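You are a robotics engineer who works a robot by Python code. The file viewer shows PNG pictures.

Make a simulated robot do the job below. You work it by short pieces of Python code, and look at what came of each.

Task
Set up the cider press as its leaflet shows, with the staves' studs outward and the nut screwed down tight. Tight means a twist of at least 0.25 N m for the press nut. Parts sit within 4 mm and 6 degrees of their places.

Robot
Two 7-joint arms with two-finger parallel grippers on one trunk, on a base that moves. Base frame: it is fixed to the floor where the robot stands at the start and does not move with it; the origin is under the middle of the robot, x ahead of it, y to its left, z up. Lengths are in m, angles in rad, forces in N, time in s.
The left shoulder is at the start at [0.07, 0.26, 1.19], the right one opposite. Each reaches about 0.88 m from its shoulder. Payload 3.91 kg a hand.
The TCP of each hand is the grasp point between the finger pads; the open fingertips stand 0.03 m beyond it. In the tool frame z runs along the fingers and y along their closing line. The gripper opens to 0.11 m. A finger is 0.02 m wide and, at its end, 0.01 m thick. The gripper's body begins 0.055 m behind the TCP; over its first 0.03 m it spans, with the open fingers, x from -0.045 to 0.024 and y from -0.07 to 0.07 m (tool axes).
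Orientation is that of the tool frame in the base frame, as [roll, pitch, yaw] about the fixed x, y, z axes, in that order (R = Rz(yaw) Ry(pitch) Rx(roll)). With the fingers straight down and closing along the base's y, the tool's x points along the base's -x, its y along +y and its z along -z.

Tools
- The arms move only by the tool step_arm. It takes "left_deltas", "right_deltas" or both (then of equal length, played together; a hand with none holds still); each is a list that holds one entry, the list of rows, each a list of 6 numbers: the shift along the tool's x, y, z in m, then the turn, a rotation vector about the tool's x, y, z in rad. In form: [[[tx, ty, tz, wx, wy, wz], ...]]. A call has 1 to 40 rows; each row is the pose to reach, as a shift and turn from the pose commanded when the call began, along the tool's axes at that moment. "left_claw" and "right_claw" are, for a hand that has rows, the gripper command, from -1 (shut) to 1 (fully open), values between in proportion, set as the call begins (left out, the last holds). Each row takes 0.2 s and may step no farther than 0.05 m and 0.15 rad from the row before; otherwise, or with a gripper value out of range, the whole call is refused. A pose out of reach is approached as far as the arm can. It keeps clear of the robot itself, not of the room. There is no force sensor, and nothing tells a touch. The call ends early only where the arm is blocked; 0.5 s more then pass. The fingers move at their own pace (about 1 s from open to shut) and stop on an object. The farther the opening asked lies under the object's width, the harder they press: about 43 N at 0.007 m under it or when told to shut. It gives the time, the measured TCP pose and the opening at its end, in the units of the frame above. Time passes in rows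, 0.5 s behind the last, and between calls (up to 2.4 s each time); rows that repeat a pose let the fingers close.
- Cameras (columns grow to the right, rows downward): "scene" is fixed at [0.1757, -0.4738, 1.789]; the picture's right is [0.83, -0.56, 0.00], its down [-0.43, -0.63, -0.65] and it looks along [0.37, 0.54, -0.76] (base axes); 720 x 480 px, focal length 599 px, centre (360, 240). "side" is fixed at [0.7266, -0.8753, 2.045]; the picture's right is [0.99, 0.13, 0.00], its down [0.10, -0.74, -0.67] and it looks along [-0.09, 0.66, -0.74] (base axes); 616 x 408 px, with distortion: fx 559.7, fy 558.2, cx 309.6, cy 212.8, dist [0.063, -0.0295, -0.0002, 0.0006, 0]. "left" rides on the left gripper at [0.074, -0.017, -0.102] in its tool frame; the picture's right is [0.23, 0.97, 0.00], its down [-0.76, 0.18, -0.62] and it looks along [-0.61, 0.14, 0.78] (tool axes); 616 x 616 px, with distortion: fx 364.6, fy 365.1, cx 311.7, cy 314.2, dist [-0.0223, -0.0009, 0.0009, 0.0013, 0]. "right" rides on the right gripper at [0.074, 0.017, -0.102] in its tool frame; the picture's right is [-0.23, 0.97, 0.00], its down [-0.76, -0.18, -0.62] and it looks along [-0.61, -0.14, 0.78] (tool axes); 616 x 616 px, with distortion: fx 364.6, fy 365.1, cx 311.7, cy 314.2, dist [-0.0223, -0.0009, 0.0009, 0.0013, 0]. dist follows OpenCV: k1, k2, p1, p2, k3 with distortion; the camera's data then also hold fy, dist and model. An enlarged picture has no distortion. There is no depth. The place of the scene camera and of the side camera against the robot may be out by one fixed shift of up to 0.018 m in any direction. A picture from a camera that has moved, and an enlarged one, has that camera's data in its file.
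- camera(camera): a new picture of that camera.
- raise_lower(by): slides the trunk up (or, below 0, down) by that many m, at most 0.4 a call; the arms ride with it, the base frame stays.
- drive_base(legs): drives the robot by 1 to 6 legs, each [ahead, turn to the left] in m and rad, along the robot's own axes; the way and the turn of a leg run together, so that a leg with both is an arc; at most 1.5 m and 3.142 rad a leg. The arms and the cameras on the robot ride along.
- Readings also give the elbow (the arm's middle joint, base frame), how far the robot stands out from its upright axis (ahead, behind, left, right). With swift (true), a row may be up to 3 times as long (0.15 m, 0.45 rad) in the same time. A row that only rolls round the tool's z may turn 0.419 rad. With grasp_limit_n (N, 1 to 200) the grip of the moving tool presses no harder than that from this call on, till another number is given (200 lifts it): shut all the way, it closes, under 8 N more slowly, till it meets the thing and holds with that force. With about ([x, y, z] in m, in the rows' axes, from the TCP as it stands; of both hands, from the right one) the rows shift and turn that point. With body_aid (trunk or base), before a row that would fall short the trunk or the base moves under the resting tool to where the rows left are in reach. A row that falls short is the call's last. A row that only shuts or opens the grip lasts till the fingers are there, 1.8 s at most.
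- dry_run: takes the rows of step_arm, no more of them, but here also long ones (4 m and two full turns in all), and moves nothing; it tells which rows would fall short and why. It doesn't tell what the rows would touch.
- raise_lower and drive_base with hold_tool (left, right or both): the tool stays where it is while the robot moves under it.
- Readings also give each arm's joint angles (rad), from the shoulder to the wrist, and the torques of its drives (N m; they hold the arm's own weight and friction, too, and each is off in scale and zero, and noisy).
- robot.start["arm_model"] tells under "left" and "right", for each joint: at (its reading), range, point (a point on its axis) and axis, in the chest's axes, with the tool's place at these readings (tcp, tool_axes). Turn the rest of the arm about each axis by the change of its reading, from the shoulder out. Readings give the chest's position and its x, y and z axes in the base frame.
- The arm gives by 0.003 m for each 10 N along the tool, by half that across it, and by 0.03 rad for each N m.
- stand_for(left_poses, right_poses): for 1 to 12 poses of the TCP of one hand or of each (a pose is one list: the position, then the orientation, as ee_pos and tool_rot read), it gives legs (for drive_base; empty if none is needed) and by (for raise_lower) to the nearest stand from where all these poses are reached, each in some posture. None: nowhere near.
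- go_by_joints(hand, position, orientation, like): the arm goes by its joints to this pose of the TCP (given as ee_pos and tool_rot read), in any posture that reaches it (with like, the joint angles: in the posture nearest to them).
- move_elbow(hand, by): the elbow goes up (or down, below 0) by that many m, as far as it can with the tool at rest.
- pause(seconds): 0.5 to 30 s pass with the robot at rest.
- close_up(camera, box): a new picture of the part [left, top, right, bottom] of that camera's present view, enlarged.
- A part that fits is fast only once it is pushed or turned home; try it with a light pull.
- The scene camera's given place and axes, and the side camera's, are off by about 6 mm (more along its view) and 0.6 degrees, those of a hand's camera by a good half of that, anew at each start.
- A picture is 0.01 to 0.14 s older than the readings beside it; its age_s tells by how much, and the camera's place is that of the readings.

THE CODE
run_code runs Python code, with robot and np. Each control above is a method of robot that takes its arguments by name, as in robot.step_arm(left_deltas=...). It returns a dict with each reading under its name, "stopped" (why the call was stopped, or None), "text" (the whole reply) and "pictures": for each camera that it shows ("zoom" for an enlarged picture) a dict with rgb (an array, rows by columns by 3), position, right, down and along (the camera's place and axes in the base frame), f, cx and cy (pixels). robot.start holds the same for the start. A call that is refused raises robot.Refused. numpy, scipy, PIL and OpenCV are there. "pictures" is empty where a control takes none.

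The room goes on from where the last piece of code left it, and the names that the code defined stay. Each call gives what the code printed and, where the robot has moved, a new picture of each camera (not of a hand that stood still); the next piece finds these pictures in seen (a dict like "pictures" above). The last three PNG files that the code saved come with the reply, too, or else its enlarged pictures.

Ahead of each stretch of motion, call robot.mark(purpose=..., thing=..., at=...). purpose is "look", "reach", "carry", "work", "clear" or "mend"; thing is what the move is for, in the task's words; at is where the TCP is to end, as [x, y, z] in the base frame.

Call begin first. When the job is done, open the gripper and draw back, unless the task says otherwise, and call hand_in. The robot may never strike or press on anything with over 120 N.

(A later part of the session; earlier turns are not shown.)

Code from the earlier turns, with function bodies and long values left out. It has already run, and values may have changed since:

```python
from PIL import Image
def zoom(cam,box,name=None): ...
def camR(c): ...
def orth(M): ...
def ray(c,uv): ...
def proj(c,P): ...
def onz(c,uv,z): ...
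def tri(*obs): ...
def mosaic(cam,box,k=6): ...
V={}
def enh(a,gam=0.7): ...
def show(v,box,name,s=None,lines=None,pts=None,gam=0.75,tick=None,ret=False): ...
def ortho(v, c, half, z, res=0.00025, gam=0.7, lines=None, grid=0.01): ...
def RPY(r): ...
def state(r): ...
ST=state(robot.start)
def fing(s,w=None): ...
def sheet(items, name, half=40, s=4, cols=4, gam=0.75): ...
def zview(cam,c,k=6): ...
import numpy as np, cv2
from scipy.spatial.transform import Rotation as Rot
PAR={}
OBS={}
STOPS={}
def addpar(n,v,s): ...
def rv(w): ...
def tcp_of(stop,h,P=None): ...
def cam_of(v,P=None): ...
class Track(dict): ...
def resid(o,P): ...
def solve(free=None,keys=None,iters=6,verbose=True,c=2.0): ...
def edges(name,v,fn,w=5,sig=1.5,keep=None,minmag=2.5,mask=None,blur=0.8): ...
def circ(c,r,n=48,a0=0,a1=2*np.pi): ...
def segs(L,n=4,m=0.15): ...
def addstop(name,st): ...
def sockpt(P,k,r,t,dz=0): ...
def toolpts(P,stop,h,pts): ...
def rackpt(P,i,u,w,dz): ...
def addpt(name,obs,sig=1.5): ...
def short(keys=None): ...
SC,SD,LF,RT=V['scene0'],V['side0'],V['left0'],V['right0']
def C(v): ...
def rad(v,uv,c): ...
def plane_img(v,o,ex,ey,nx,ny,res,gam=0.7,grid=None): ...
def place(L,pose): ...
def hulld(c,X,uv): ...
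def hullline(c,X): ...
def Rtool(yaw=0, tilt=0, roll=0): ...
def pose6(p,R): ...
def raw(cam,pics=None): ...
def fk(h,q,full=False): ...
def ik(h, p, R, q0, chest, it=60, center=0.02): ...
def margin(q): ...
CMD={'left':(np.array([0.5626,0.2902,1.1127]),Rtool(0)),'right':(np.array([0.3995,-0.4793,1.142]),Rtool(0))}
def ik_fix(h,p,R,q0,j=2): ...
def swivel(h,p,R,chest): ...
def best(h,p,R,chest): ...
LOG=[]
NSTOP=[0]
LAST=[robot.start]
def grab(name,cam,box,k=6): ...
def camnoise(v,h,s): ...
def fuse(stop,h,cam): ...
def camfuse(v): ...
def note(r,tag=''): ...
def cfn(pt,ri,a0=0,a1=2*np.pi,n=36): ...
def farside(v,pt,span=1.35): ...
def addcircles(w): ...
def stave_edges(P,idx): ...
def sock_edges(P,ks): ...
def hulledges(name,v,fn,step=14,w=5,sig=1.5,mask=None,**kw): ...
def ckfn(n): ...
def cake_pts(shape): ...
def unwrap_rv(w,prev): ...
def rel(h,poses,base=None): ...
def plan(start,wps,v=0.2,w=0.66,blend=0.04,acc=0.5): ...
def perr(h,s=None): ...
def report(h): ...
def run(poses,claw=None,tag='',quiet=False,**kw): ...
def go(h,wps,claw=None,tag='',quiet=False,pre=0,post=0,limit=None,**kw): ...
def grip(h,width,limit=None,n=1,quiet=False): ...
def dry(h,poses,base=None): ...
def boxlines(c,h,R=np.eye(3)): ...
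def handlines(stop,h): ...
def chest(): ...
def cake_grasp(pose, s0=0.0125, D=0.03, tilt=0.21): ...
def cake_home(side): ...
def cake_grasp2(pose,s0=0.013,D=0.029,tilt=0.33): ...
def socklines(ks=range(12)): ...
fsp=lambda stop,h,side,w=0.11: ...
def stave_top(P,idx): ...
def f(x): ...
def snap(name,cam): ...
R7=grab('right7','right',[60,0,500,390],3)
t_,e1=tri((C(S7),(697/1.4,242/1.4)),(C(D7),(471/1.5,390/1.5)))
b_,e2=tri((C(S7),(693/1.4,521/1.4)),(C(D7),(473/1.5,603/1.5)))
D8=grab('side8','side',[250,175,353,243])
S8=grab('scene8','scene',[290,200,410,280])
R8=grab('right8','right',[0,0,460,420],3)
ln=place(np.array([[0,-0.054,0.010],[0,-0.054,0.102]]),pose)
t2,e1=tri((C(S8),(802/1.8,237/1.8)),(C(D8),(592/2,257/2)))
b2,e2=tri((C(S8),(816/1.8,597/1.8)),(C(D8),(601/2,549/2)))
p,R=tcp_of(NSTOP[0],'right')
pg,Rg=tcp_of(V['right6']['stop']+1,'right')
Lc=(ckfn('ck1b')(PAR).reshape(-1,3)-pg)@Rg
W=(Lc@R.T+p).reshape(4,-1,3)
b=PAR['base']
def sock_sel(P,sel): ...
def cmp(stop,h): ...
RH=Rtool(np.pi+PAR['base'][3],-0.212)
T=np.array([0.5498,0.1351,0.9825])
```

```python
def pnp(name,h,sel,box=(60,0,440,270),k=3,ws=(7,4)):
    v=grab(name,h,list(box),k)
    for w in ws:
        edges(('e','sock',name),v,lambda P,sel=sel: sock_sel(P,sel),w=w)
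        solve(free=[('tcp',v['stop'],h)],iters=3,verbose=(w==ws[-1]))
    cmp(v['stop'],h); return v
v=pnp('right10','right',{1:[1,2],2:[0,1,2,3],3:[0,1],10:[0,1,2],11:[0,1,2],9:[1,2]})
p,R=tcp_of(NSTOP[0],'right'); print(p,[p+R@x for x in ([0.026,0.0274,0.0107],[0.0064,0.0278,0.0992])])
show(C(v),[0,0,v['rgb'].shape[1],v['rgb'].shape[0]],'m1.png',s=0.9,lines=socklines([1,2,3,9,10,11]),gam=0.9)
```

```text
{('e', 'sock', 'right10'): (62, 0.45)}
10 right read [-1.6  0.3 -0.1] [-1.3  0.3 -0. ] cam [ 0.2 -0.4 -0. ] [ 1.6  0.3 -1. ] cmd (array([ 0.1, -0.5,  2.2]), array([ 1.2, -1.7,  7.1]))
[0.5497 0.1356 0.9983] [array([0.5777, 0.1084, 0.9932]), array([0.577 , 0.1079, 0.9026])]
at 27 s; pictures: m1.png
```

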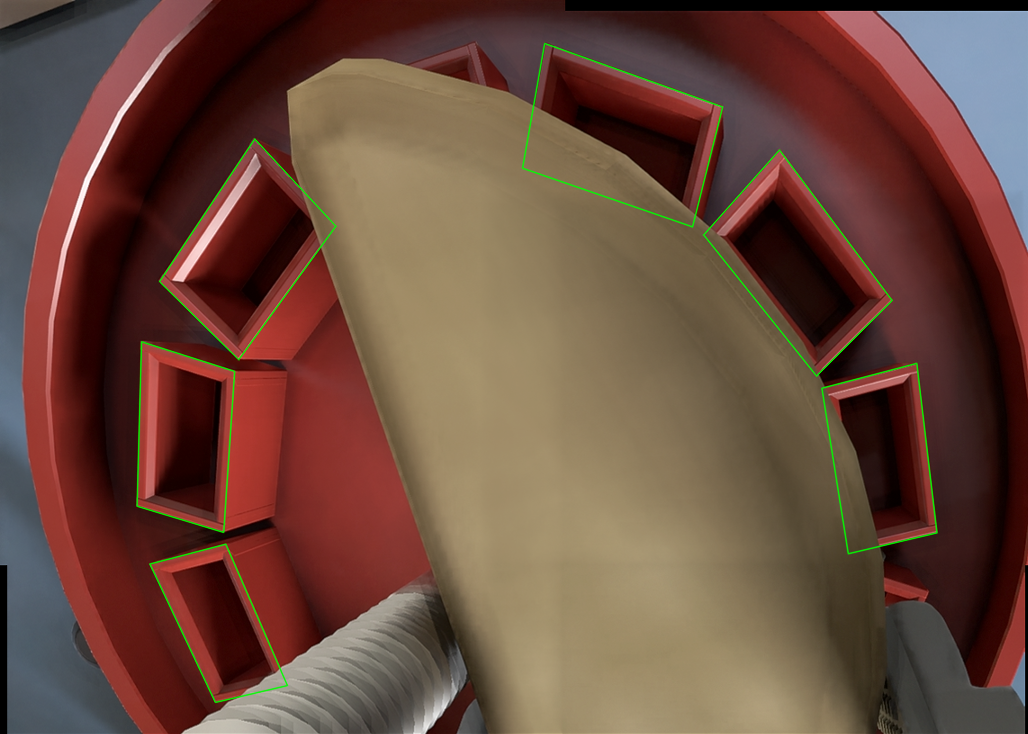

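```python
robot.mark(purpose='carry',thing='near cake half',at=[0.55,0.135,0.9825])
R=Rot.from_euler('z',0.004).as_matrix()@RH
go('right',[(CMD['right'][0]+[0.0002,-0.0004,-0.0162],R,0.03)],tag='ck1 set')
robot.mark(purpose='clear',thing='near cake half',at=[0.55,0.135,0.9825])
grip('right',0.062)
```

```text
right t 27.7 p [0.5503 0.1349 0.9839] err mm [ 0.3  0.2 -0.4] mrad [ 2.7 -5.9 -3. ] w 0.0528 chest z 1.4093 
   q [ 1.456  0.021 -2.128  2.051 -1.213 -0.552  0.452] tq [14.57 -0.82  7.71  1.47  0.19  0.27 -0.02]
right t 28.6 p [0.5496 0.1357 0.9804] err mm [-0.4  1.  -3.9] mrad [-3.5 -1.1 -2.3] w 0.0618 chest z 1.4091 
   q [ 1.45   0.016 -2.129  2.039 -1.213 -0.546  0.445] tq [16.09 -1.78  8.06  1.16 -0.29 -0.18  0.1 ]
at 29 s; pictures: scene, right, side
```

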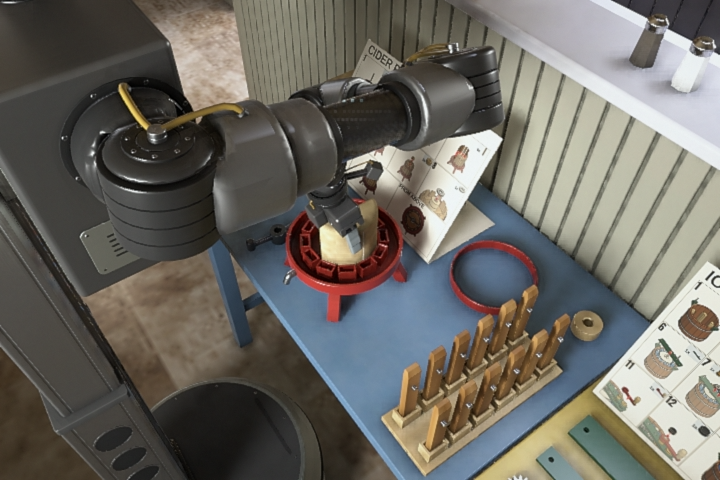

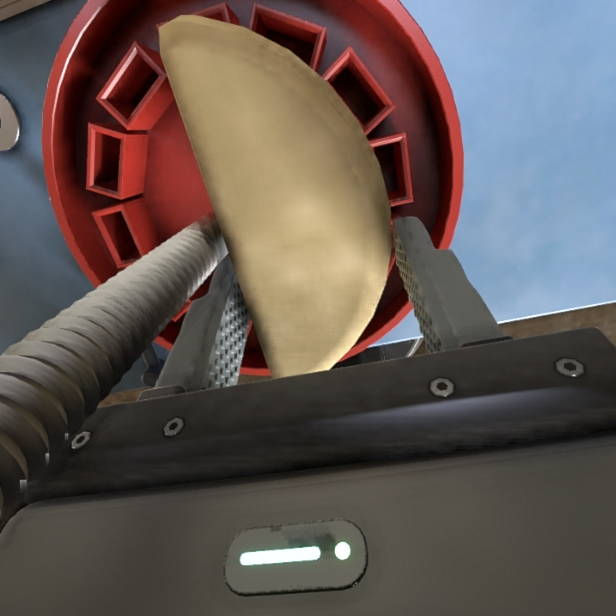

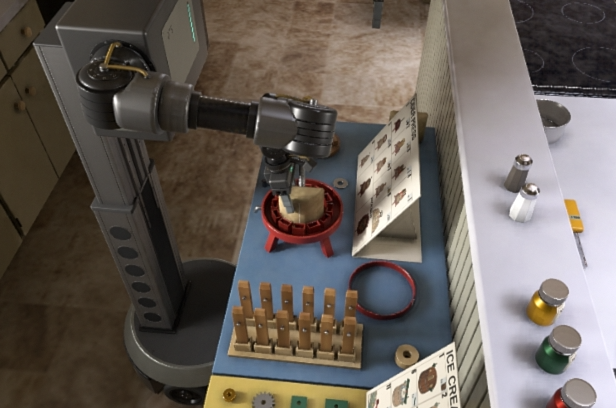

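```python
CMD['right']=(CMD['right'][0]+[0,0.0006,-0.0028],RH)
CMD['left']=(np.array([0.7310,0.4991,1.3325]),Rtool(0.0185))
G2=cake_grasp2(np.r_[PAR['ck2'][:2],0.8,PAR['ck2'][2]],s0=0.014); print(G2[0])
def stave_grasp(i,yaw=np.pi,depth=0.010):
    return rackpt(PAR,i,0,0,-depth),Rtool(yaw+PAR['rack'][3])
SG=stave_grasp(0); p=CMD['right'][0]
wr=[(p+[-0.011,0,0.052],RH,0.1,0.015),(np.array([0.545,0.05,1.05]),Rtool(np.pi,-0.15)),(np.array([0.515,-0.10,1.055]),SG[1]),(SG[0]+[0,0,0.062],SG[1],0.15)]
wl=[(np.array([0.775,0.597,1.16]),Rtool(0.02,0.22),0.2,0.06),(G2[0]-0.085*G2[1][:,2],G2[1],0.15)]
dry('right',wr); dry('left',wl+[G2])
robot.mark(purpose='reach',thing='far cake half (left hand); right hand draws back to the first stave',at=[float(x) for x in G2[0]])
run({'right':plan(CMD['right'],wr),'left':plan(CMD['left'],wl)},{'left':0.08},tag='pre ck2')
```

```text
[0.8336 0.5987 0.9064]
every row is in reach
every row is in reach
right t 31.7 p [ 0.4898 -0.1546  1.0332] err mm [2.8 1.9 0.6] mrad [-0.6  2.   0.8] w 0.0618 chest z 1.4123 
   q [ 1.557  1.042 -2.14   2.388 -1.155 -0.417 -0.312] tq [11.43 -0.59  6.39  1.99 -0.05  0.01  0.09]
left t 31.7 p [0.8076 0.5978 0.9848] err mm [ 1.5 -0.2 -2. ] mrad [-0.7  6.  -2. ] w 0.0799 chest z 1.4123 
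   q [ 1.468  0.677 -2.089  1.271 -0.73  -0.108  2.211] tq [22.72  0.75  5.7  -1.25  0.55 -0.38 -0.02]
at 32 s; pictures: scene, right, left, side
```

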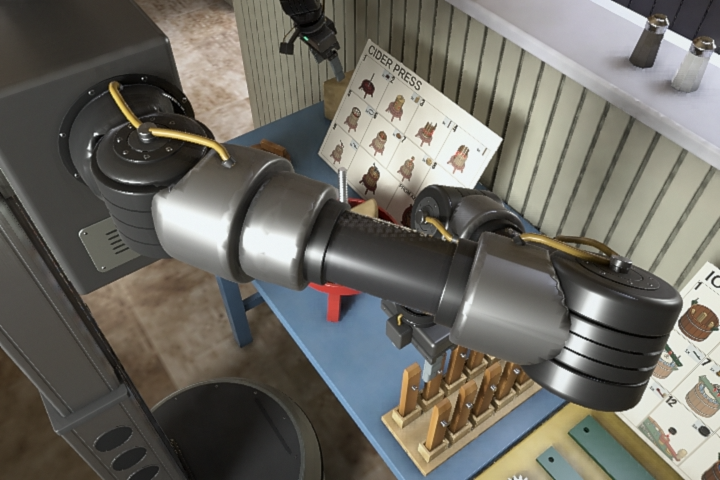

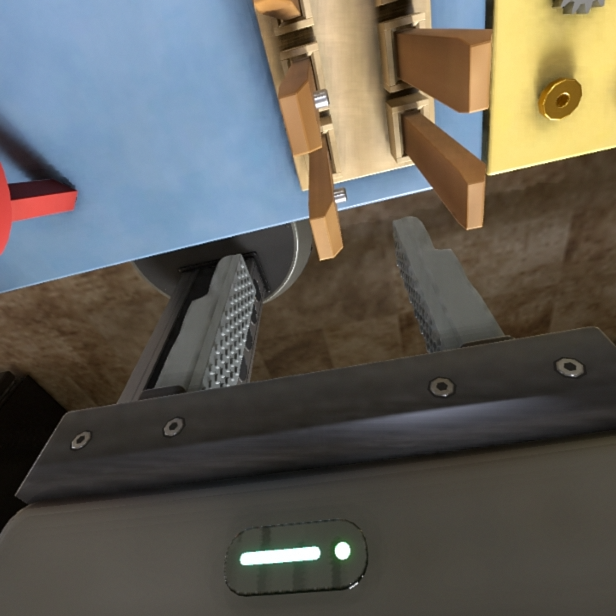

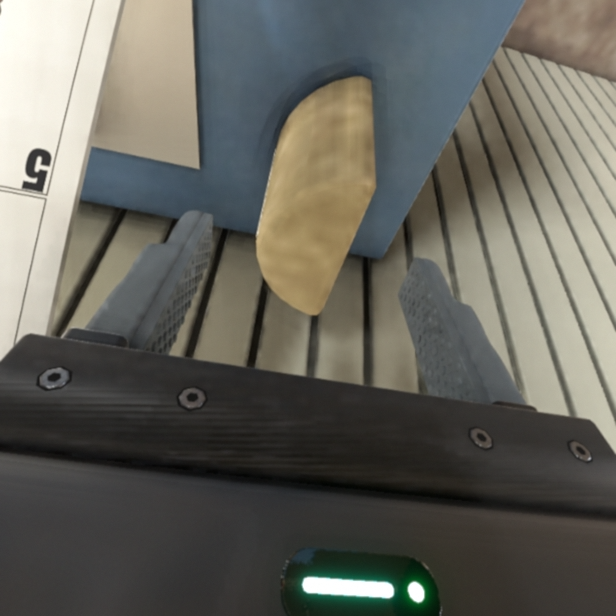

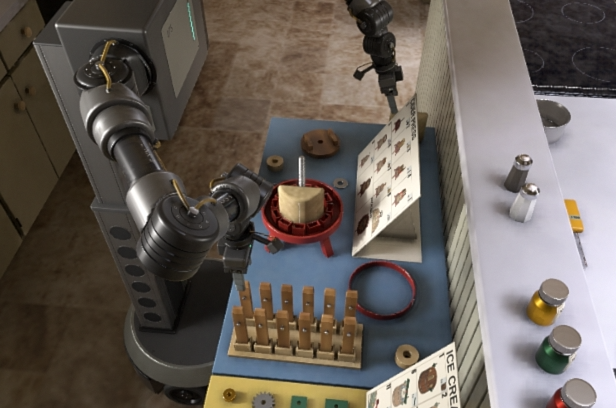

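```python
print(LAST[0]['chest position'],LAST[0]['chest axes'])
L13=grab('left13','left',[215,60,420,330],3)
addpar('ck2b',PAR['ck2'],[0.003,0.003,0.02])
for w in (12,7,5):
    hulledges(('ck2b','left13'),L13,ckfn('ck2b'),w=w,step=25); solve(free=['ck2b'],iters=3,verbose=(w==5))
print(PAR['ck2b'],PAR['ck2']); cmp(NSTOP[0],'left')
show(C(L13),[0,0,L13['rgb'].shape[1],L13['rgb'].shape[0]],'m1.png',s=1,lines=[hullline(C(L13),ckfn('ck2b')(PAR))],gam=1)
D13=grab('side13','side',[250,160,353,243])
pose=cake_home(-1)+[0,0.001,0,0]
A=place(cake_pts(PAR['cake']),pose); ln=place(np.array([[0,-0.054,0.010],[0,-0.054,0.102]]),pose)
show(C(D13),[0,0,D13['rgb'].shape[1],D13['rgb'].shape[0]],'m2.png',s=1.8,lines=[hullline(C(D13),A),ln]+socklines([6,11]),gam=0.8)
```

```text
[0.1733, 0.1975, 1.4123] [[0.9998, 0.0188, -0.0002], [-0.0188, 0.9998, -0.0005], [0.0001, 0.0005, 1.0]]
{('ck2b', 'left13'): (58, 1.89)}
[0.8677 0.6261 0.0307] [0.8662 0.6256 0.0234]
13 left read [0.5 0.4 0.3] [ 0.9 -0.1 -1.2] cam [-0.5 -0.4 -0.3] [-0.9  0.1  1.2] cmd (array([-1. ,  0.7,  2.4]), array([ 1.6, -6.1,  0.8]))
at 32 s; pictures: m1.png, m2.png
```

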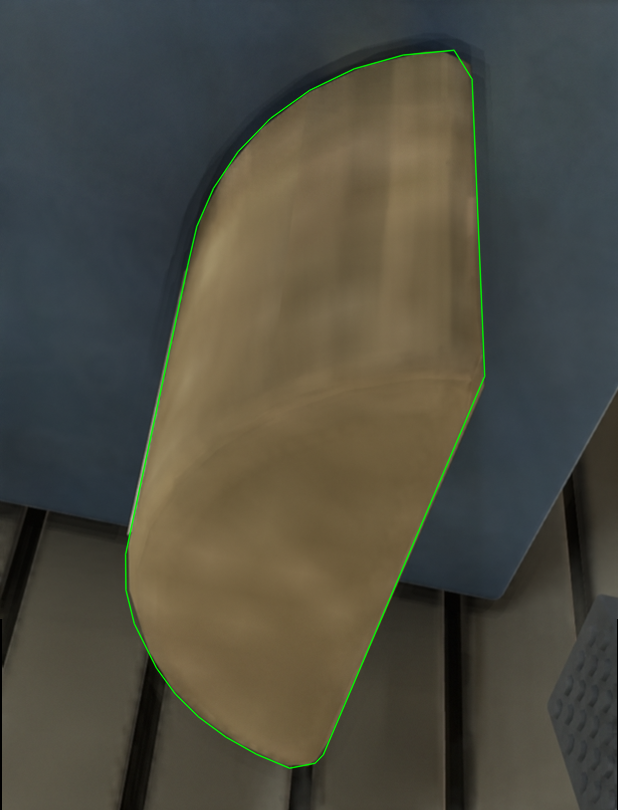

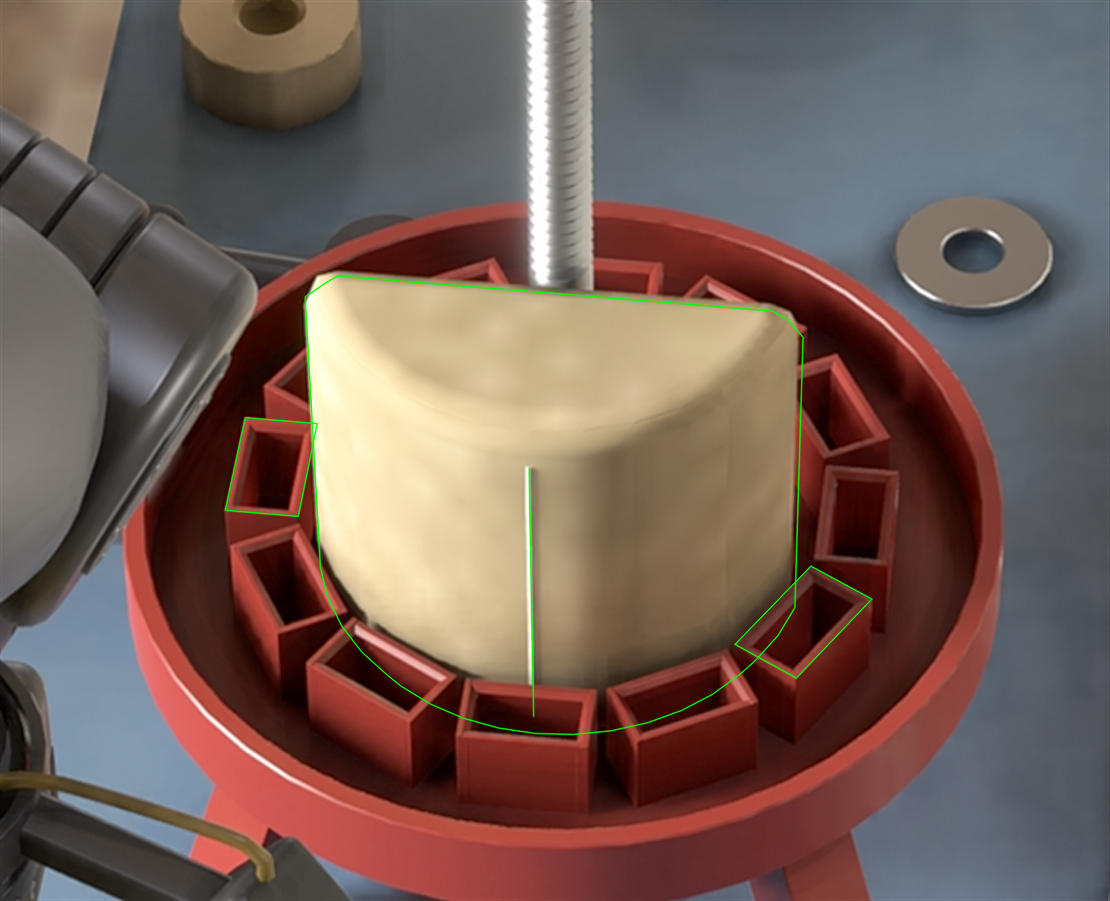

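```python
G2=cake_grasp2(np.array([0.8672,0.626,0.8,0.028]),s0=0.014)
go('left',[(G2[0]+[-0.001,0.0005,0.002],Rtool(0.028,0.335),0.09)],tag='to ck2')
L14=grab('left14','left',[180,0,460,400],3)
show(C(L14),[0,0,L14['rgb'].shape[1],L14['rgb'].shape[0]],'m1.png',s=0.8,lines=[hullline(C(L14),ckfn('ck2b')(PAR))],gam=1); print(G2[0]); cmp(NSTOP[0],'left')
```

```text
left t 33.3 p [0.8345 0.5982 0.907 ] err mm [ 0.7 -1.2 -1.4] mrad [-1.6  3.   1.1] w 0.0799 chest z 1.4114 
   q [ 1.276  0.517 -2.072  0.881 -0.607  0.014  2.105] tq [23.09  2.36  4.07 -1.68  0.46 -0.33 -0.06]
[0.8348 0.5989 0.9064]
14 left read [ 0.2  0.9 -0.4] [0.1 0.7 0.2] cam [-0.2 -0.9  0.4] [-0.1 -0.7 -0.2] cmd (array([-0.5,  2.1,  1. ]), array([ 1.7, -2.3, -0.9]))
at 33 s; pictures: scene, left, side, m1.png
```

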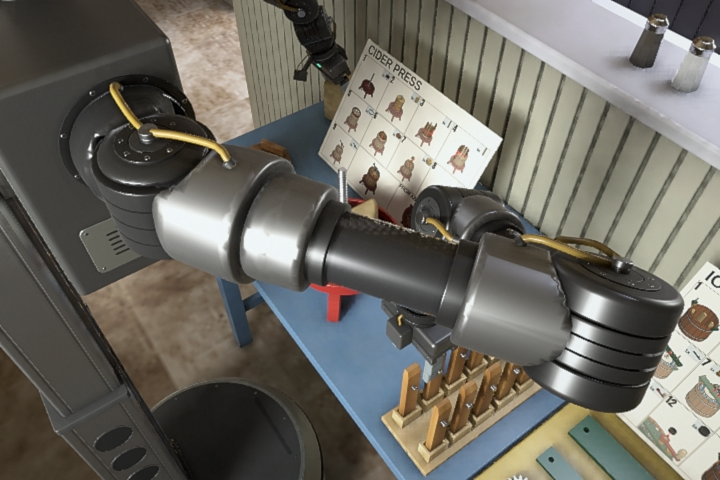

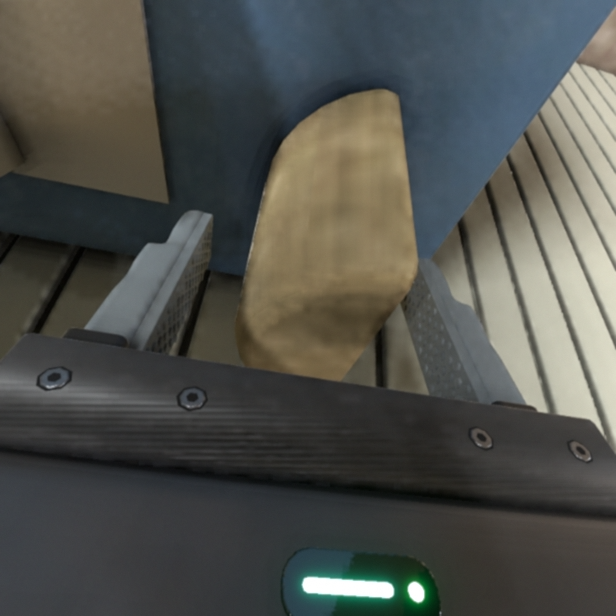

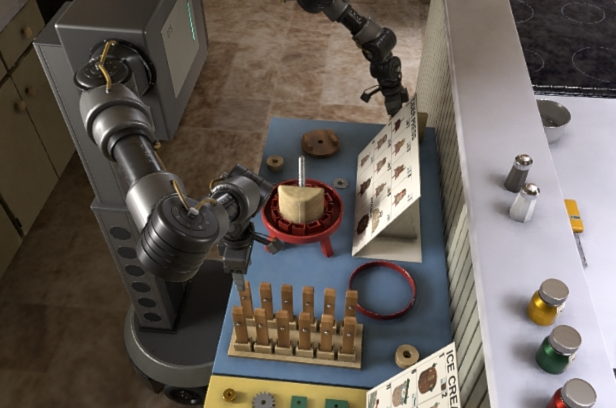

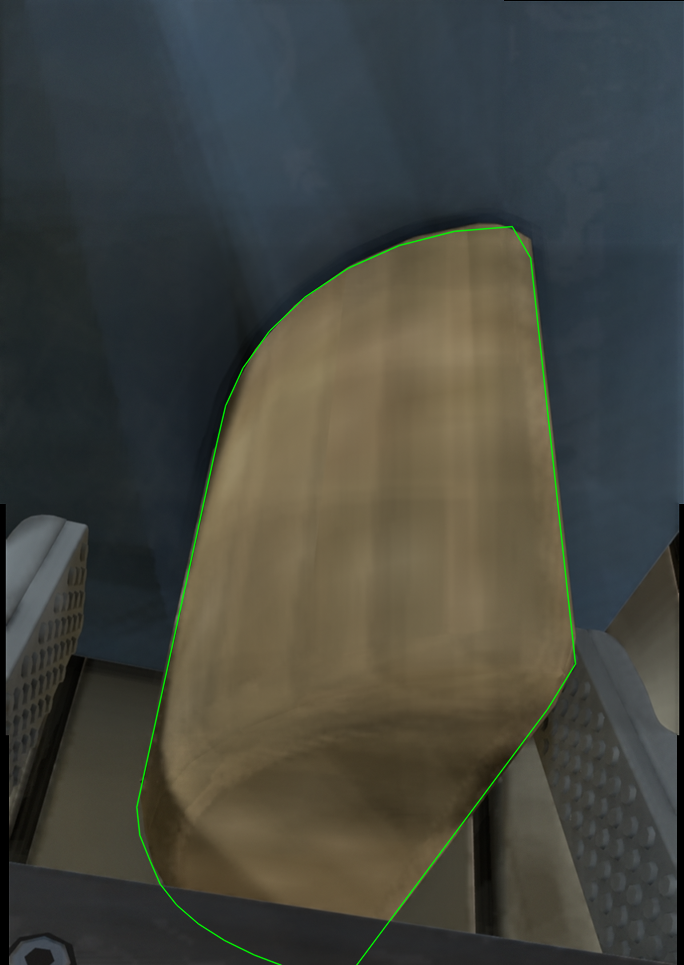

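```python
grip('left',0.0)
L15=grab('left15','left',[180,0,460,400],3); GSTOP2=NSTOP[0]
hp=cake_home(1)+[0,-0.0012,0,0]
H2=cake_grasp2(hp,s0=0.014); print(H2[0])
wl=[(G2[0]+[-0.012,0,0.05],G2[1],0.12,0.03),(np.array([0.68,0.585,1.02]),Rtool(-0.1,0.33),0.2,0.05),(np.array([0.60,0.46,1.035]),Rtool(-1.6,0.33),0.2,0.08),(np.array([0.612,0.29,1.032]),H2[1],0.2,0.03),(H2[0]+[0.001,0.003,0.038],H2[1],0.08)]
r=dry('left',wl+[H2])
if 'every row' in r['text'] and ST['left']['w']>0.045:
    robot.mark(purpose='carry',thing='far cake half',at=[float(x) for x in H2[0]])
    go('left',wl,tag='ck2 above')
```

```text
left t 34.5 p [0.8337 0.5989 0.9078] err mm [-0.1 -0.5 -0.6] mrad [-0.5  4.   7.5] w 0.0518 chest z 1.4114 
   q [ 1.274  0.515 -2.07   0.883 -0.611  0.009  2.108] tq [22.75  1.1   4.64 -1.58  0.97  0.1  -0.18]
[0.6099 0.2077 0.9829]
every row is in reach
left t 41.7 p [0.6094 0.211  1.022 ] err mm [-1.5  0.3  1.1] mrad [-3.3 -3.1 -0.4] w 0.0518 chest z 1.409 
   q [ 1.623 -0.11  -2.206  1.456 -0.929  0.449  0.021] tq [23.55  0.54  6.77 -0.85  0.08  0.66 -0.09]
at 42 s; pictures: scene, left, side, 260_zoom.png, 261_zoom.png, 262_zoom.png
```

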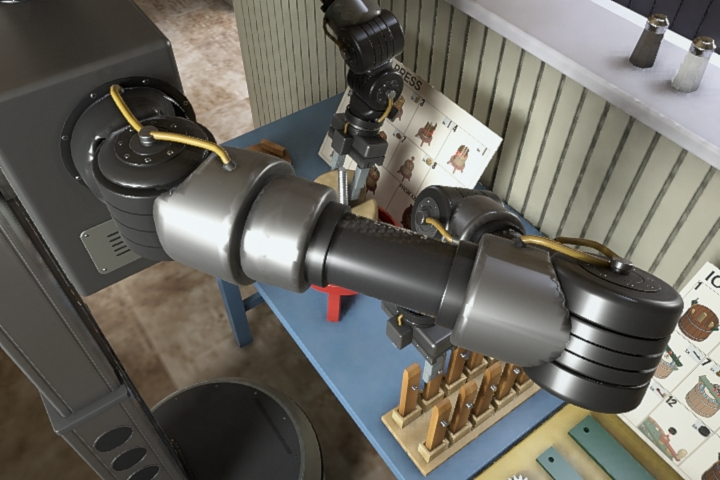

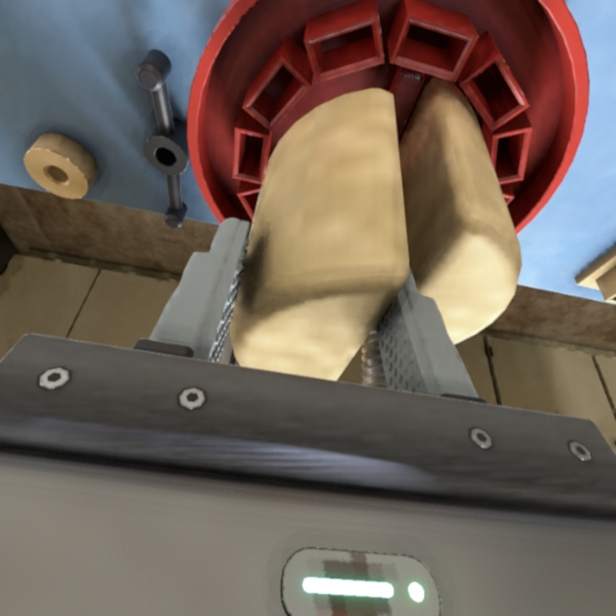

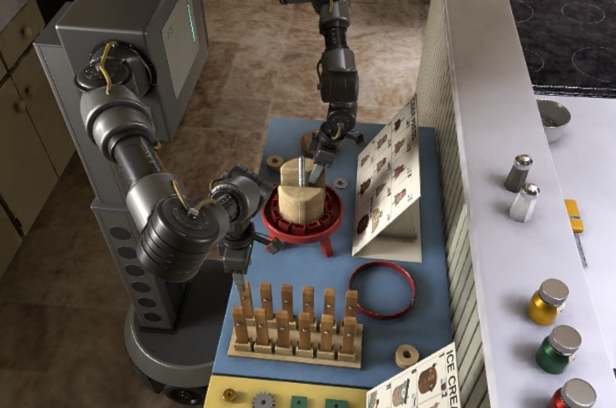

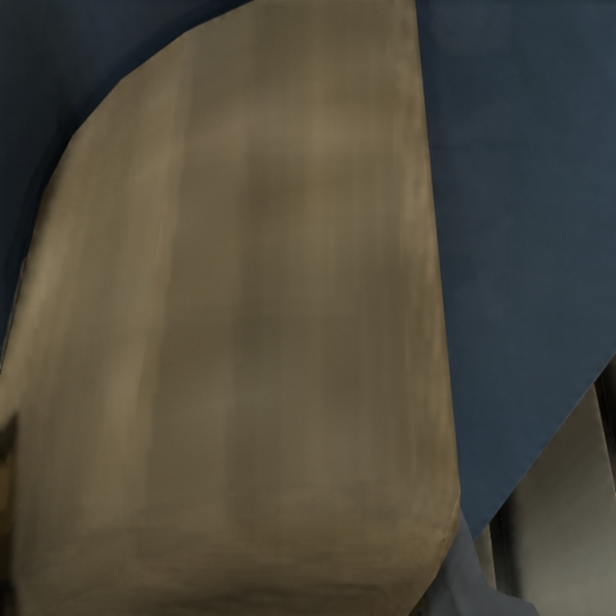

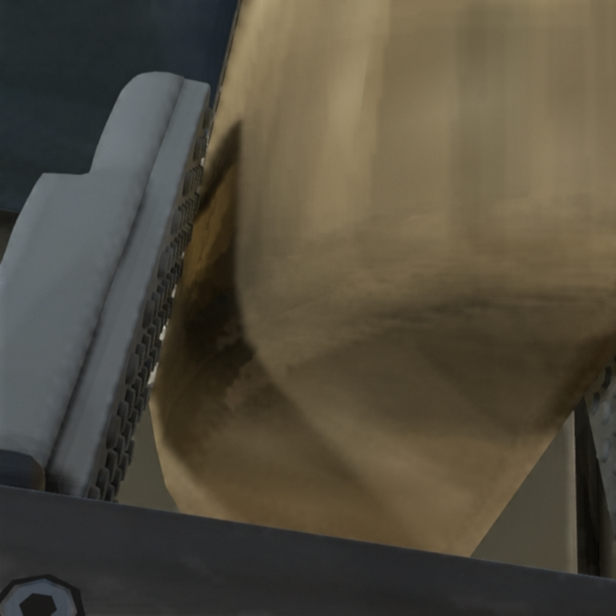

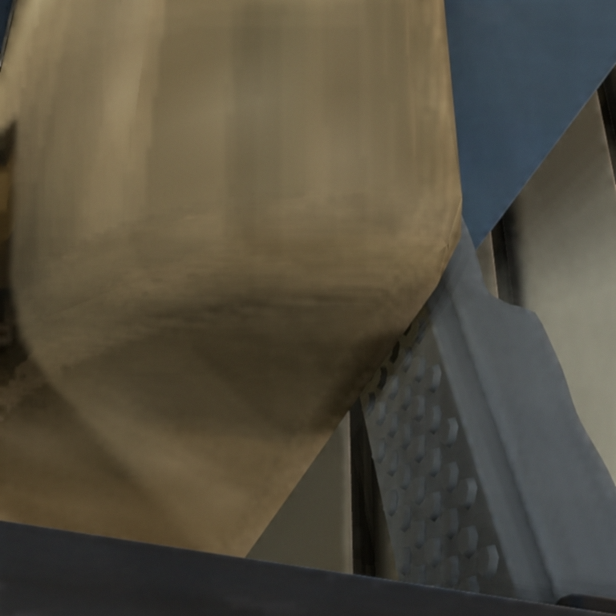

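```python
L16=pnp('left16','left',{0:[0,1,2,3],1:[0,1,2,3],2:[0,1,2,3],3:[0,1],11:[0,1,2,3],10:[1,2]},box=(100,0,560,400))
edges(('e','block1','left16'),L16,cfn('block1',2,*farside(L16,'block1'),n=20),w=5); edges(('e','nut','left16'),L16,cfn('nut',6,n=16),w=5)
D16=grab('side16','side',[255,130,358,198]); S16=grab('scene16','scene',[290,140,410,220])
SIG=solve(iters=3,verbose=False); cmp(NSTOP[0],'left'); short([('cam','left'),'base'])
addpar('ck2h',np.r_[hp[:3]+[0.0,0.003,0.038],0,0,0],[0.003]*3+[0.02]*3)
def ck2h(P):
    x=P['ck2h']; L=place(cake_pts(P['cake']),np.r_[0,0,0,hp[3]])
    return (L-[0,0,0.09])@rv(x[3:]).T+[0,0,0.09]+x[:3]
for w in (12,7,5):
    hulledges(('ck2h','left16'),L16,ck2h,w=w,step=25,mask=lambda uv: uv[:,1]<820)
    hulledges(('ck2h','side16'),D16,ck2h,w=min(w,7),step=12,mask=lambda uv: (uv[:,0]<270)&(uv[:,1]<310))
    hulledges(('ck2h','scene16'),S16,ck2h,w=min(w,7),step=12,mask=lambda uv: (uv[:,1]<250)&(uv[:,0]<290))
    SIG=solve(free=['ck2h'],iters=3,verbose=(w==5))
print(PAR['ck2h'],SIG['ck2h'],'home',hp)
show(C(L16),[0,0,L16['rgb'].shape[1],L16['rgb'].shape[0]],'m1.png',s=0.9,lines=[hullline(C(L16),ck2h(PAR))]+socklines([0,1,2,3,10,11]),gam=1)
show(C(D16),[0,0,616,410],'m2.png',s=2,lines=[hullline(C(D16),ck2h(PAR))],gam=0.9)
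show(C(S16),[0,0,720,480],'m3.png',s=1.7,lines=[hullline(C(S16),ck2h(PAR))],gam=0.9)
```

```text
{('e', 'sock', 'left16'): (54, 1.35)}
16 left read [-0.5 -0.2  1.1] [-0.7 -0.7 -3. ] cam [ 0.2  0.4 -0.2] [0.1 0.5 0.9] cmd (array([ 1. , -0.5, -0. ]), array([ 2.7,  2.3, -2.6]))
16 left read [-0.2 -0.2  1.1] [ 0.1 -0.1 -2.7] cam [ 0.5  0.4 -0.2] [0.9 1.1 1.2] cmd (array([ 1.3, -0.6,  0. ]), array([ 3.5,  3. , -2.3]))
('cam', 'left') [-0.002  -0.0005  0.0022 -0.0024  0.0029  0.0028] [0.0002 0.0001 0.0004 0.0005 0.0008 0.0006]
base [0.5773 0.1716 0.9026 0.0172] [0.0002 0.0002 0.0005 0.0006]
{('ck2h', 'left16'): (40, 0.98), ('ck2h', 'side16'): (14, 0.76), ('ck2h', 'scene16'): (12, 1.95)}
[ 0.5782  0.1858  0.9131 -0.0271  0.0301  0.012 ] [0.0003 0.0001 0.0002 0.0021 0.004  0.0028] home [0.5772 0.1809 0.8765 3.1592]
at 42 s; pictures: m1.png, m2.png, m3.png
```

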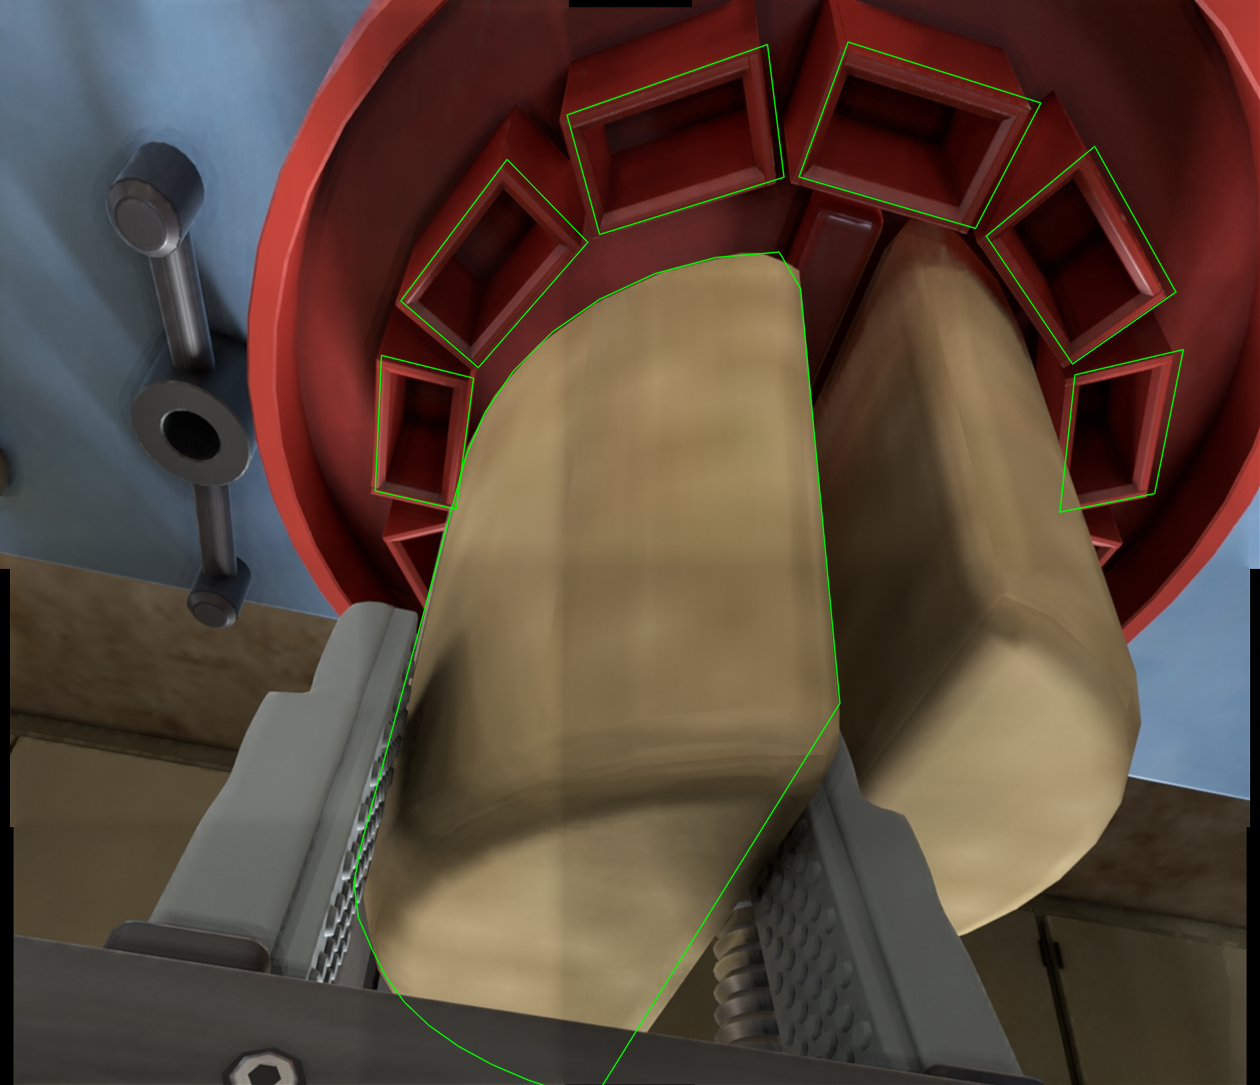

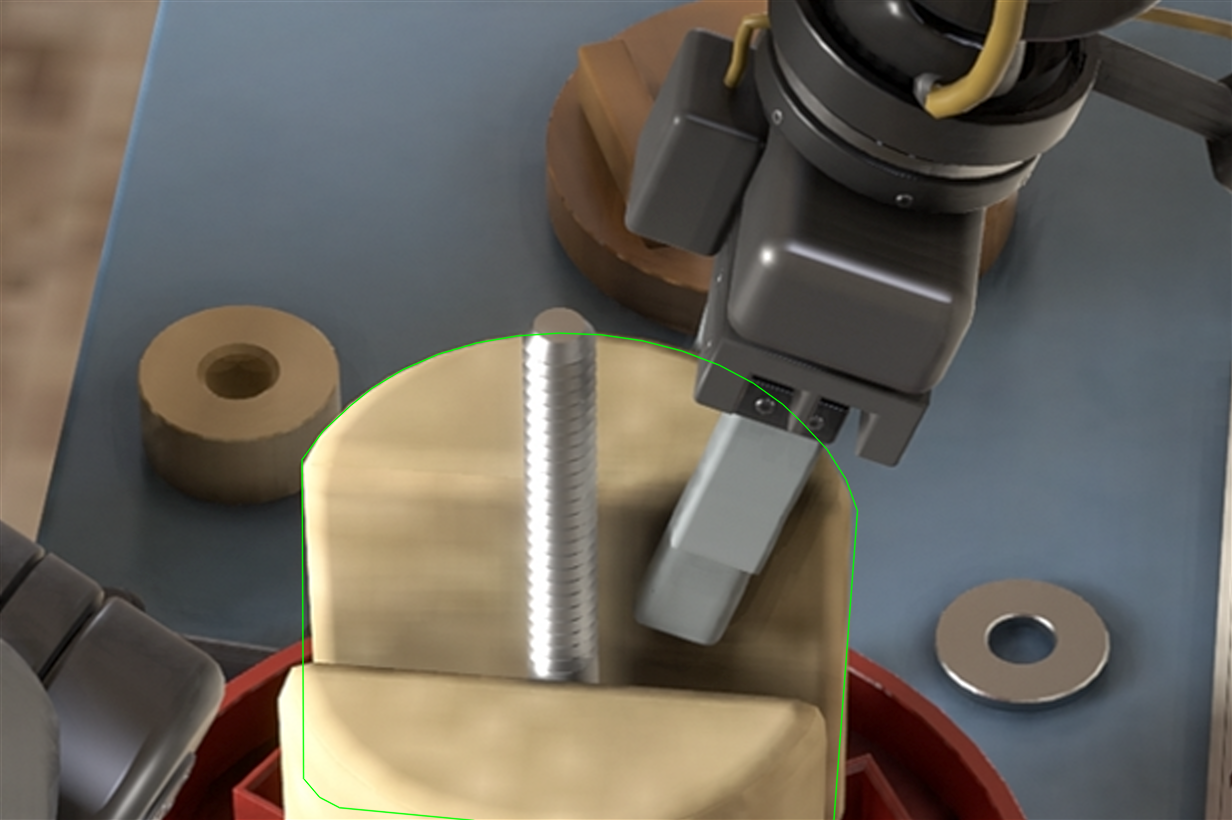

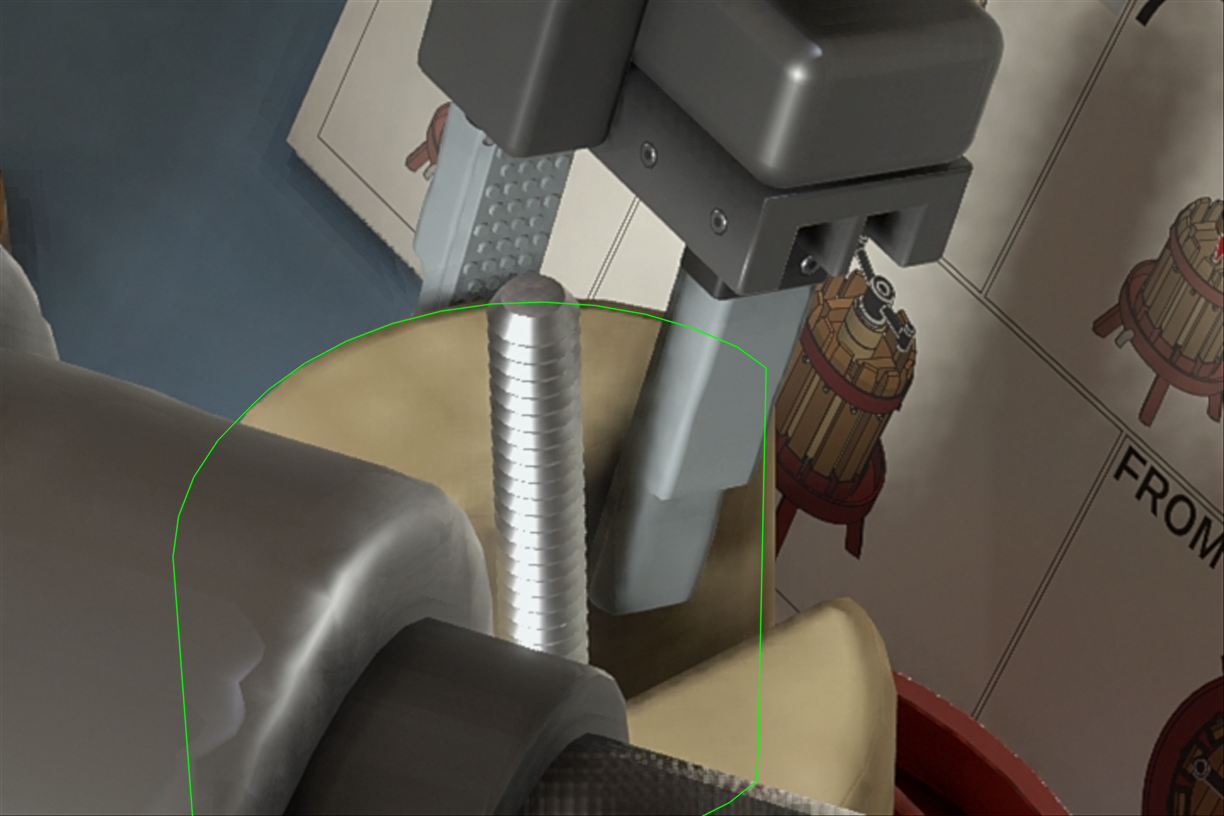

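```python
del OBS['e','sock','left16']
def warp_to(src,dst):
    h,w=dst['rgb'].shape[:2]; s=dst['f']/src['f']
    M=np.array([[s,0,dst['cx']-s*src['cx']],[0,s,dst['cy']-s*src['cy']]]); return cv2.warpAffine(src['rgb'],M,(w,h),flags=cv2.INTER_CUBIC)
def edgeoverlay(src,dst,name,box=None,s=1):
    a=warp_to(src,dst); g=cv2.Canny(cv2.GaussianBlur(enh(a,0.6),(0,0),1.5),12,30); b=enh(dst['rgb'],0.8).copy(); b[g>0]=(0,255,0)
    if box: b=b[box[1]:box[3],box[0]:box[2]]
    Image.fromarray(cv2.resize(b,None,fx=s,fy=s)).save(name)
edgeoverlay(L15,L16,'m1.png',(350,200,1050,1200))
show(L16,[400,20,1350,600],'m2.png',s=1.6,gam=0.45)
```

```text
at 42 s; pictures: m1.png, m2.png
```

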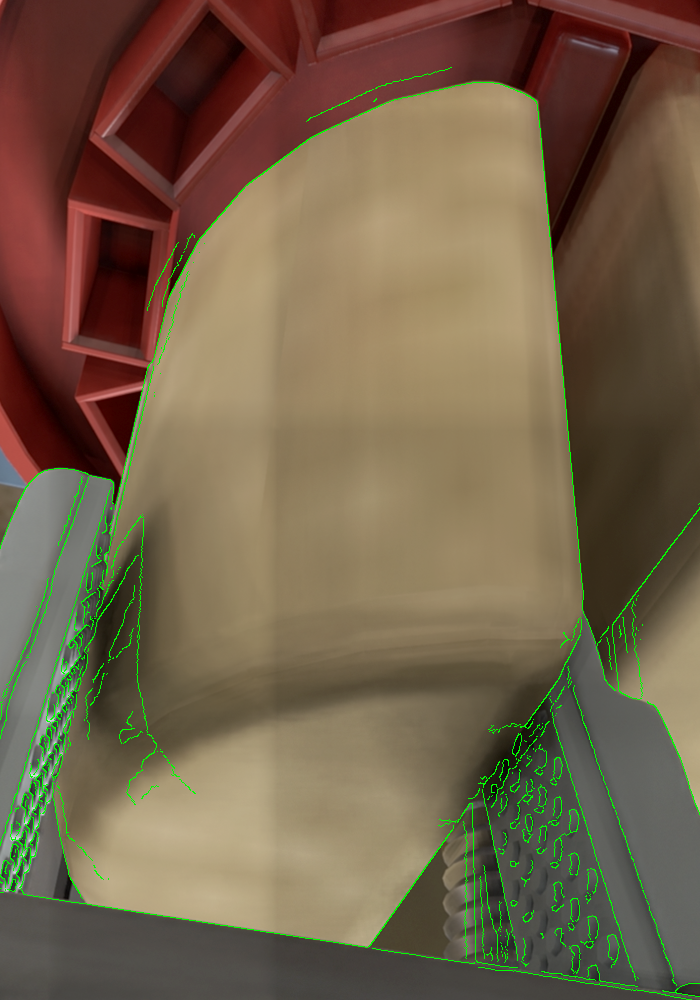

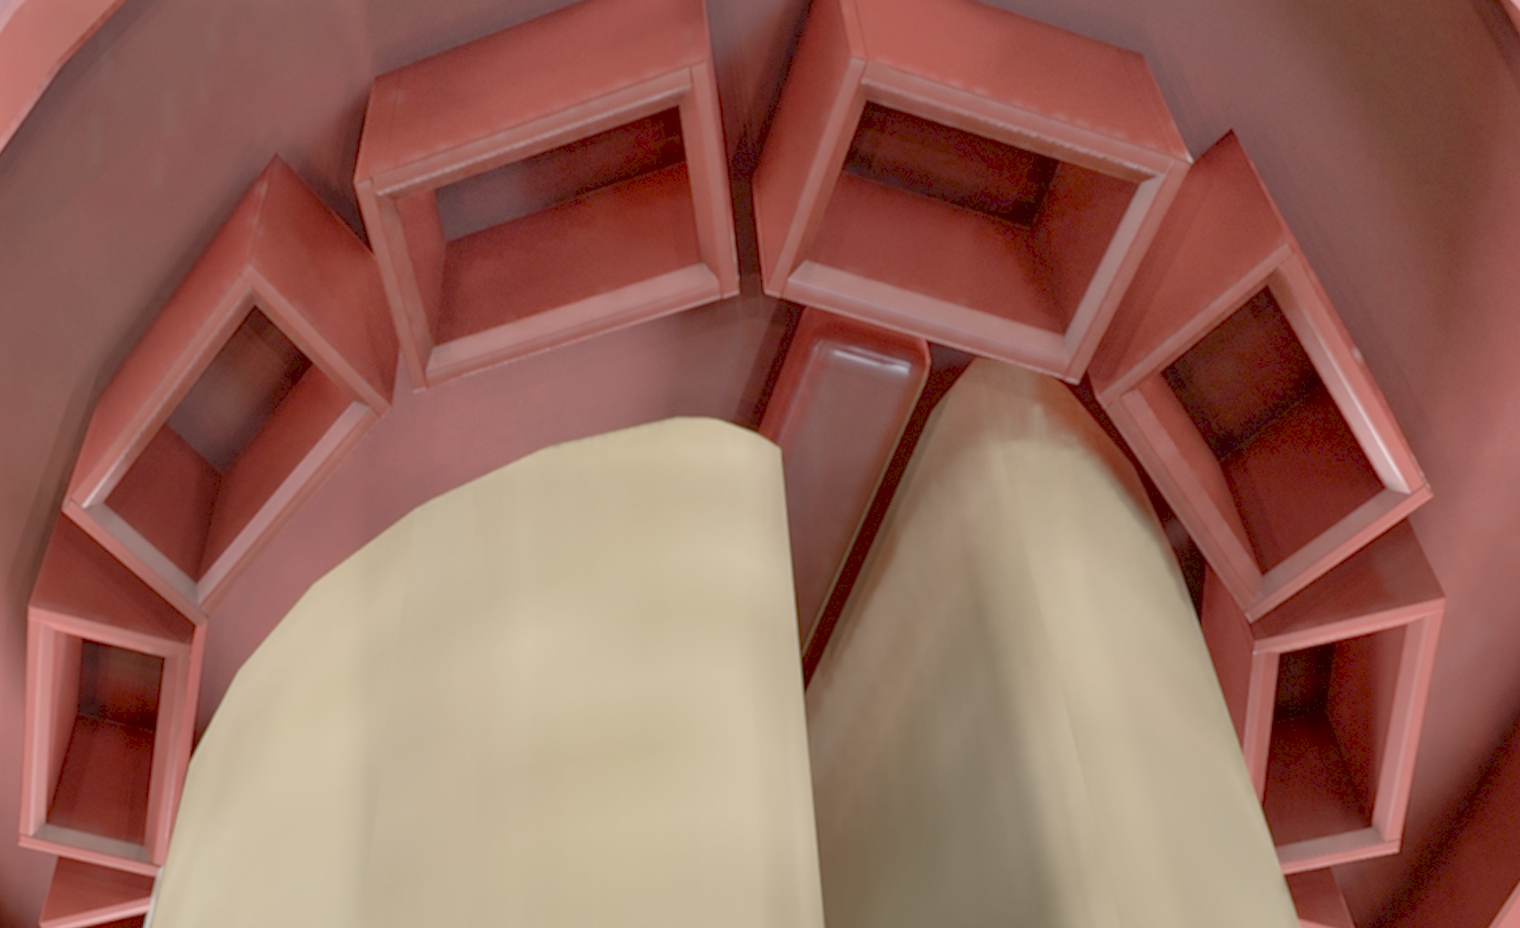

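```python
pk=np.array([(0,1,1,851,56),(0,1,-1,1191,163),(0,-1,-1,1078,383),(0,-1,1,764,293),(1,1,-1,707,62),(1,1,1,356,183),(1,-1,1,415,392),(1,-1,-1,739,292),(2,1,-1,247,262),(2,1,1,63,509),(2,-1,1,200,620),(2,-1,-1,389,408),(3,1,-1,29,605),(3,1,1,19,843),(3,-1,-1,206,625),(11,1,1,1287,243),(11,1,-1,1433,493),(11,-1,-1,1252,621),(11,-1,1,1098,397),(10,1,1,1446,599),(10,1,-1,1398,852),(10,-1,1,1254,642)],float)
OBS['sp','left16']=(L16,(lambda P,pk=pk: sockpt(P,pk[:,0],pk[:,1],pk[:,2])),pk[:,3:]/1.6+[400,20],None,0.8)
for k in list(OBS):
    if k[0]=='ck2h': del OBS[k]
for k in (('e','block1','left16'),('e','nut','left16')): OBS.pop(k,None)
SIG=solve(iters=4,verbose=False); print(np.std(resid(OBS['sp','left16'],PAR))*0.8); cmp(16,'left'); short([('cam','left'),('cam','right'),'base'])
edges(('e','block1','left16'),L16,cfn('block1',2,*farside(L16,'block1'),n=20),w=5); edges(('e','nut','left16'),L16,cfn('nut',6,n=16),w=4)
addpar('ck2c',PAR['ck2b'],[0.003,0.003,0.01])
for w in (10,6):
    hulledges(('ck2c','left15'),L15,ckfn('ck2c'),w=w,step=25,mask=lambda uv: uv[:,1]<800); solve(free=['ck2c'],iters=3,verbose=(w==6))
print(PAR['ck2c'],PAR['ck2b'])
pg,Rg=tcp_of(GSTOP2,'left'); p,R=tcp_of(16,'left')
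key=np.array([[0,0,0],[0,0,0.11],[0.06,0,0],[-0.06,0,0],[0,-0.054,0]])
K2=(place(key,np.r_[PAR['ck2c'][:2],0.8,PAR['ck2c'][2]])-pg)@Rg; print(K2)
hp=cake_home(1)+[0,-0.0015,0,0]
print('now-home mm\n',1000*(K2@R.T+p-place(key,hp)))
```

```text
2.5764667335398563
16 left read [-1.1  0.5  0.9] [-0.7 -0.6 -3. ] cam [-0.4  1.1 -0.4] [0.1 0.6 0.9] cmd (array([ 0.4,  0.2, -0.2]), array([ 2.6,  2.4, -2.6]))
('cam', 'left') [-0.0018 -0.0004  0.0015 -0.0022  0.0025  0.0025] [0.0002 0.0001 0.0004 0.0005 0.0008 0.0006]
('cam', 'right') [ 0.0016 -0.0019 -0.0027  0.0011  0.0009  0.006 ] [0.0002 0.0001 0.0005 0.0005 0.0006 0.0006]
base [0.5771 0.1718 0.9031 0.0175] [0.0002 0.0002 0.0005 0.0006]
{('ck2c', 'left15'): (39, 0.98)}
[0.8659 0.626  0.0562] [0.8673 0.6262 0.0302]
[[ 0.0033  0.0265  0.1125]
 [-0.0325  0.0265  0.0085]
 [-0.0534  0.0278  0.132 ]
 [ 0.0601  0.0252  0.093 ]
 [ 0.0023 -0.0275  0.1129]]
now-home mm
 [[ 1.138   2.2307 36.4986]
 [ 0.7083  2.5602 36.4972]
 [ 1.1803  0.8075 36.2718]
 [ 1.0958  3.6538 36.7253]
 [-0.1422  2.1928 36.3282]]
at 42 s; pictures: none, as the robot has not moved
```

```python
print(np.round(resid(OBS['sp','left16'],PAR).reshape(-1,2).T*0.8,1))
def shift_between(a,b,box):
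    A=warp_to(a,b).astype(np.float32); B=b['rgb'].astype(np.float32); l,t,r,bt=box
    def g(x):
        x=cv2.GaussianBlur(np.log(x+8),(0,0),1.0); return np.sqrt((cv2.Sobel(x,cv2.CV_32F,1,0)**2+cv2.Sobel(x,cv2.CV_32F,0,1)**2).sum(2))
    A,B=g(A),g(B); m=8; res=cv2.matchTemplate(B[t-m:bt+m,l-m:r+m],A[t:bt,l:r],cv2.TM_CCOEFF_NORMED); y,x=np.unravel_index(res.argmax(),res.shape)
    sp=lambda a,b,c:0.5*(a-c)/(a-2*b+c)
    return np.round([x-m+sp(*res[y,x-1:x+2]),y-m+sp(*res[y-1:y+2,x]),res.max()],2)
print('side, front sockets',shift_between(SD,D13,(170,380,430,470)),'washer',shift_between(SD,D13,(490,100,595,180)))
print('scene, sockets',shift_between(SC,S8,(150,380,530,465)))
Dn=grab('side16b','side',[250,200,353,268]); print('side now',shift_between(SD,Dn,(170,150,430,260)),shift_between(SD,Dn,(400,260,520,360)))
```

```text
[[-0.2  0.2 -0.2  1.   0.7 -0.5 -0.7 -0.3  1.6  0.1  0.3  2.3  0.2  0.1 -8.6  0.1 -0.3 -0.9 -0.8  0.2 -0.3  0.7]
 [-0.2 -0.1  0.2 -0.3 -1.4  0.1  0.8  0.6 -0.5  0.4  4.6 -0.5  0.5  0.9 13.1 -2.2  1.7  0.6 -0.  -1.1 -0.9 -0.3]]
side, front sockets [-0.37  0.3   0.76] washer [0.14 0.39 0.85]
scene, sockets [-0.1   0.15  0.64]
side now [-0.35  0.11  0.8 ] [-0.01 -0.03  0.89]
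at 42 s; pictures: 278_zoom.png, 279_zoom.png
```

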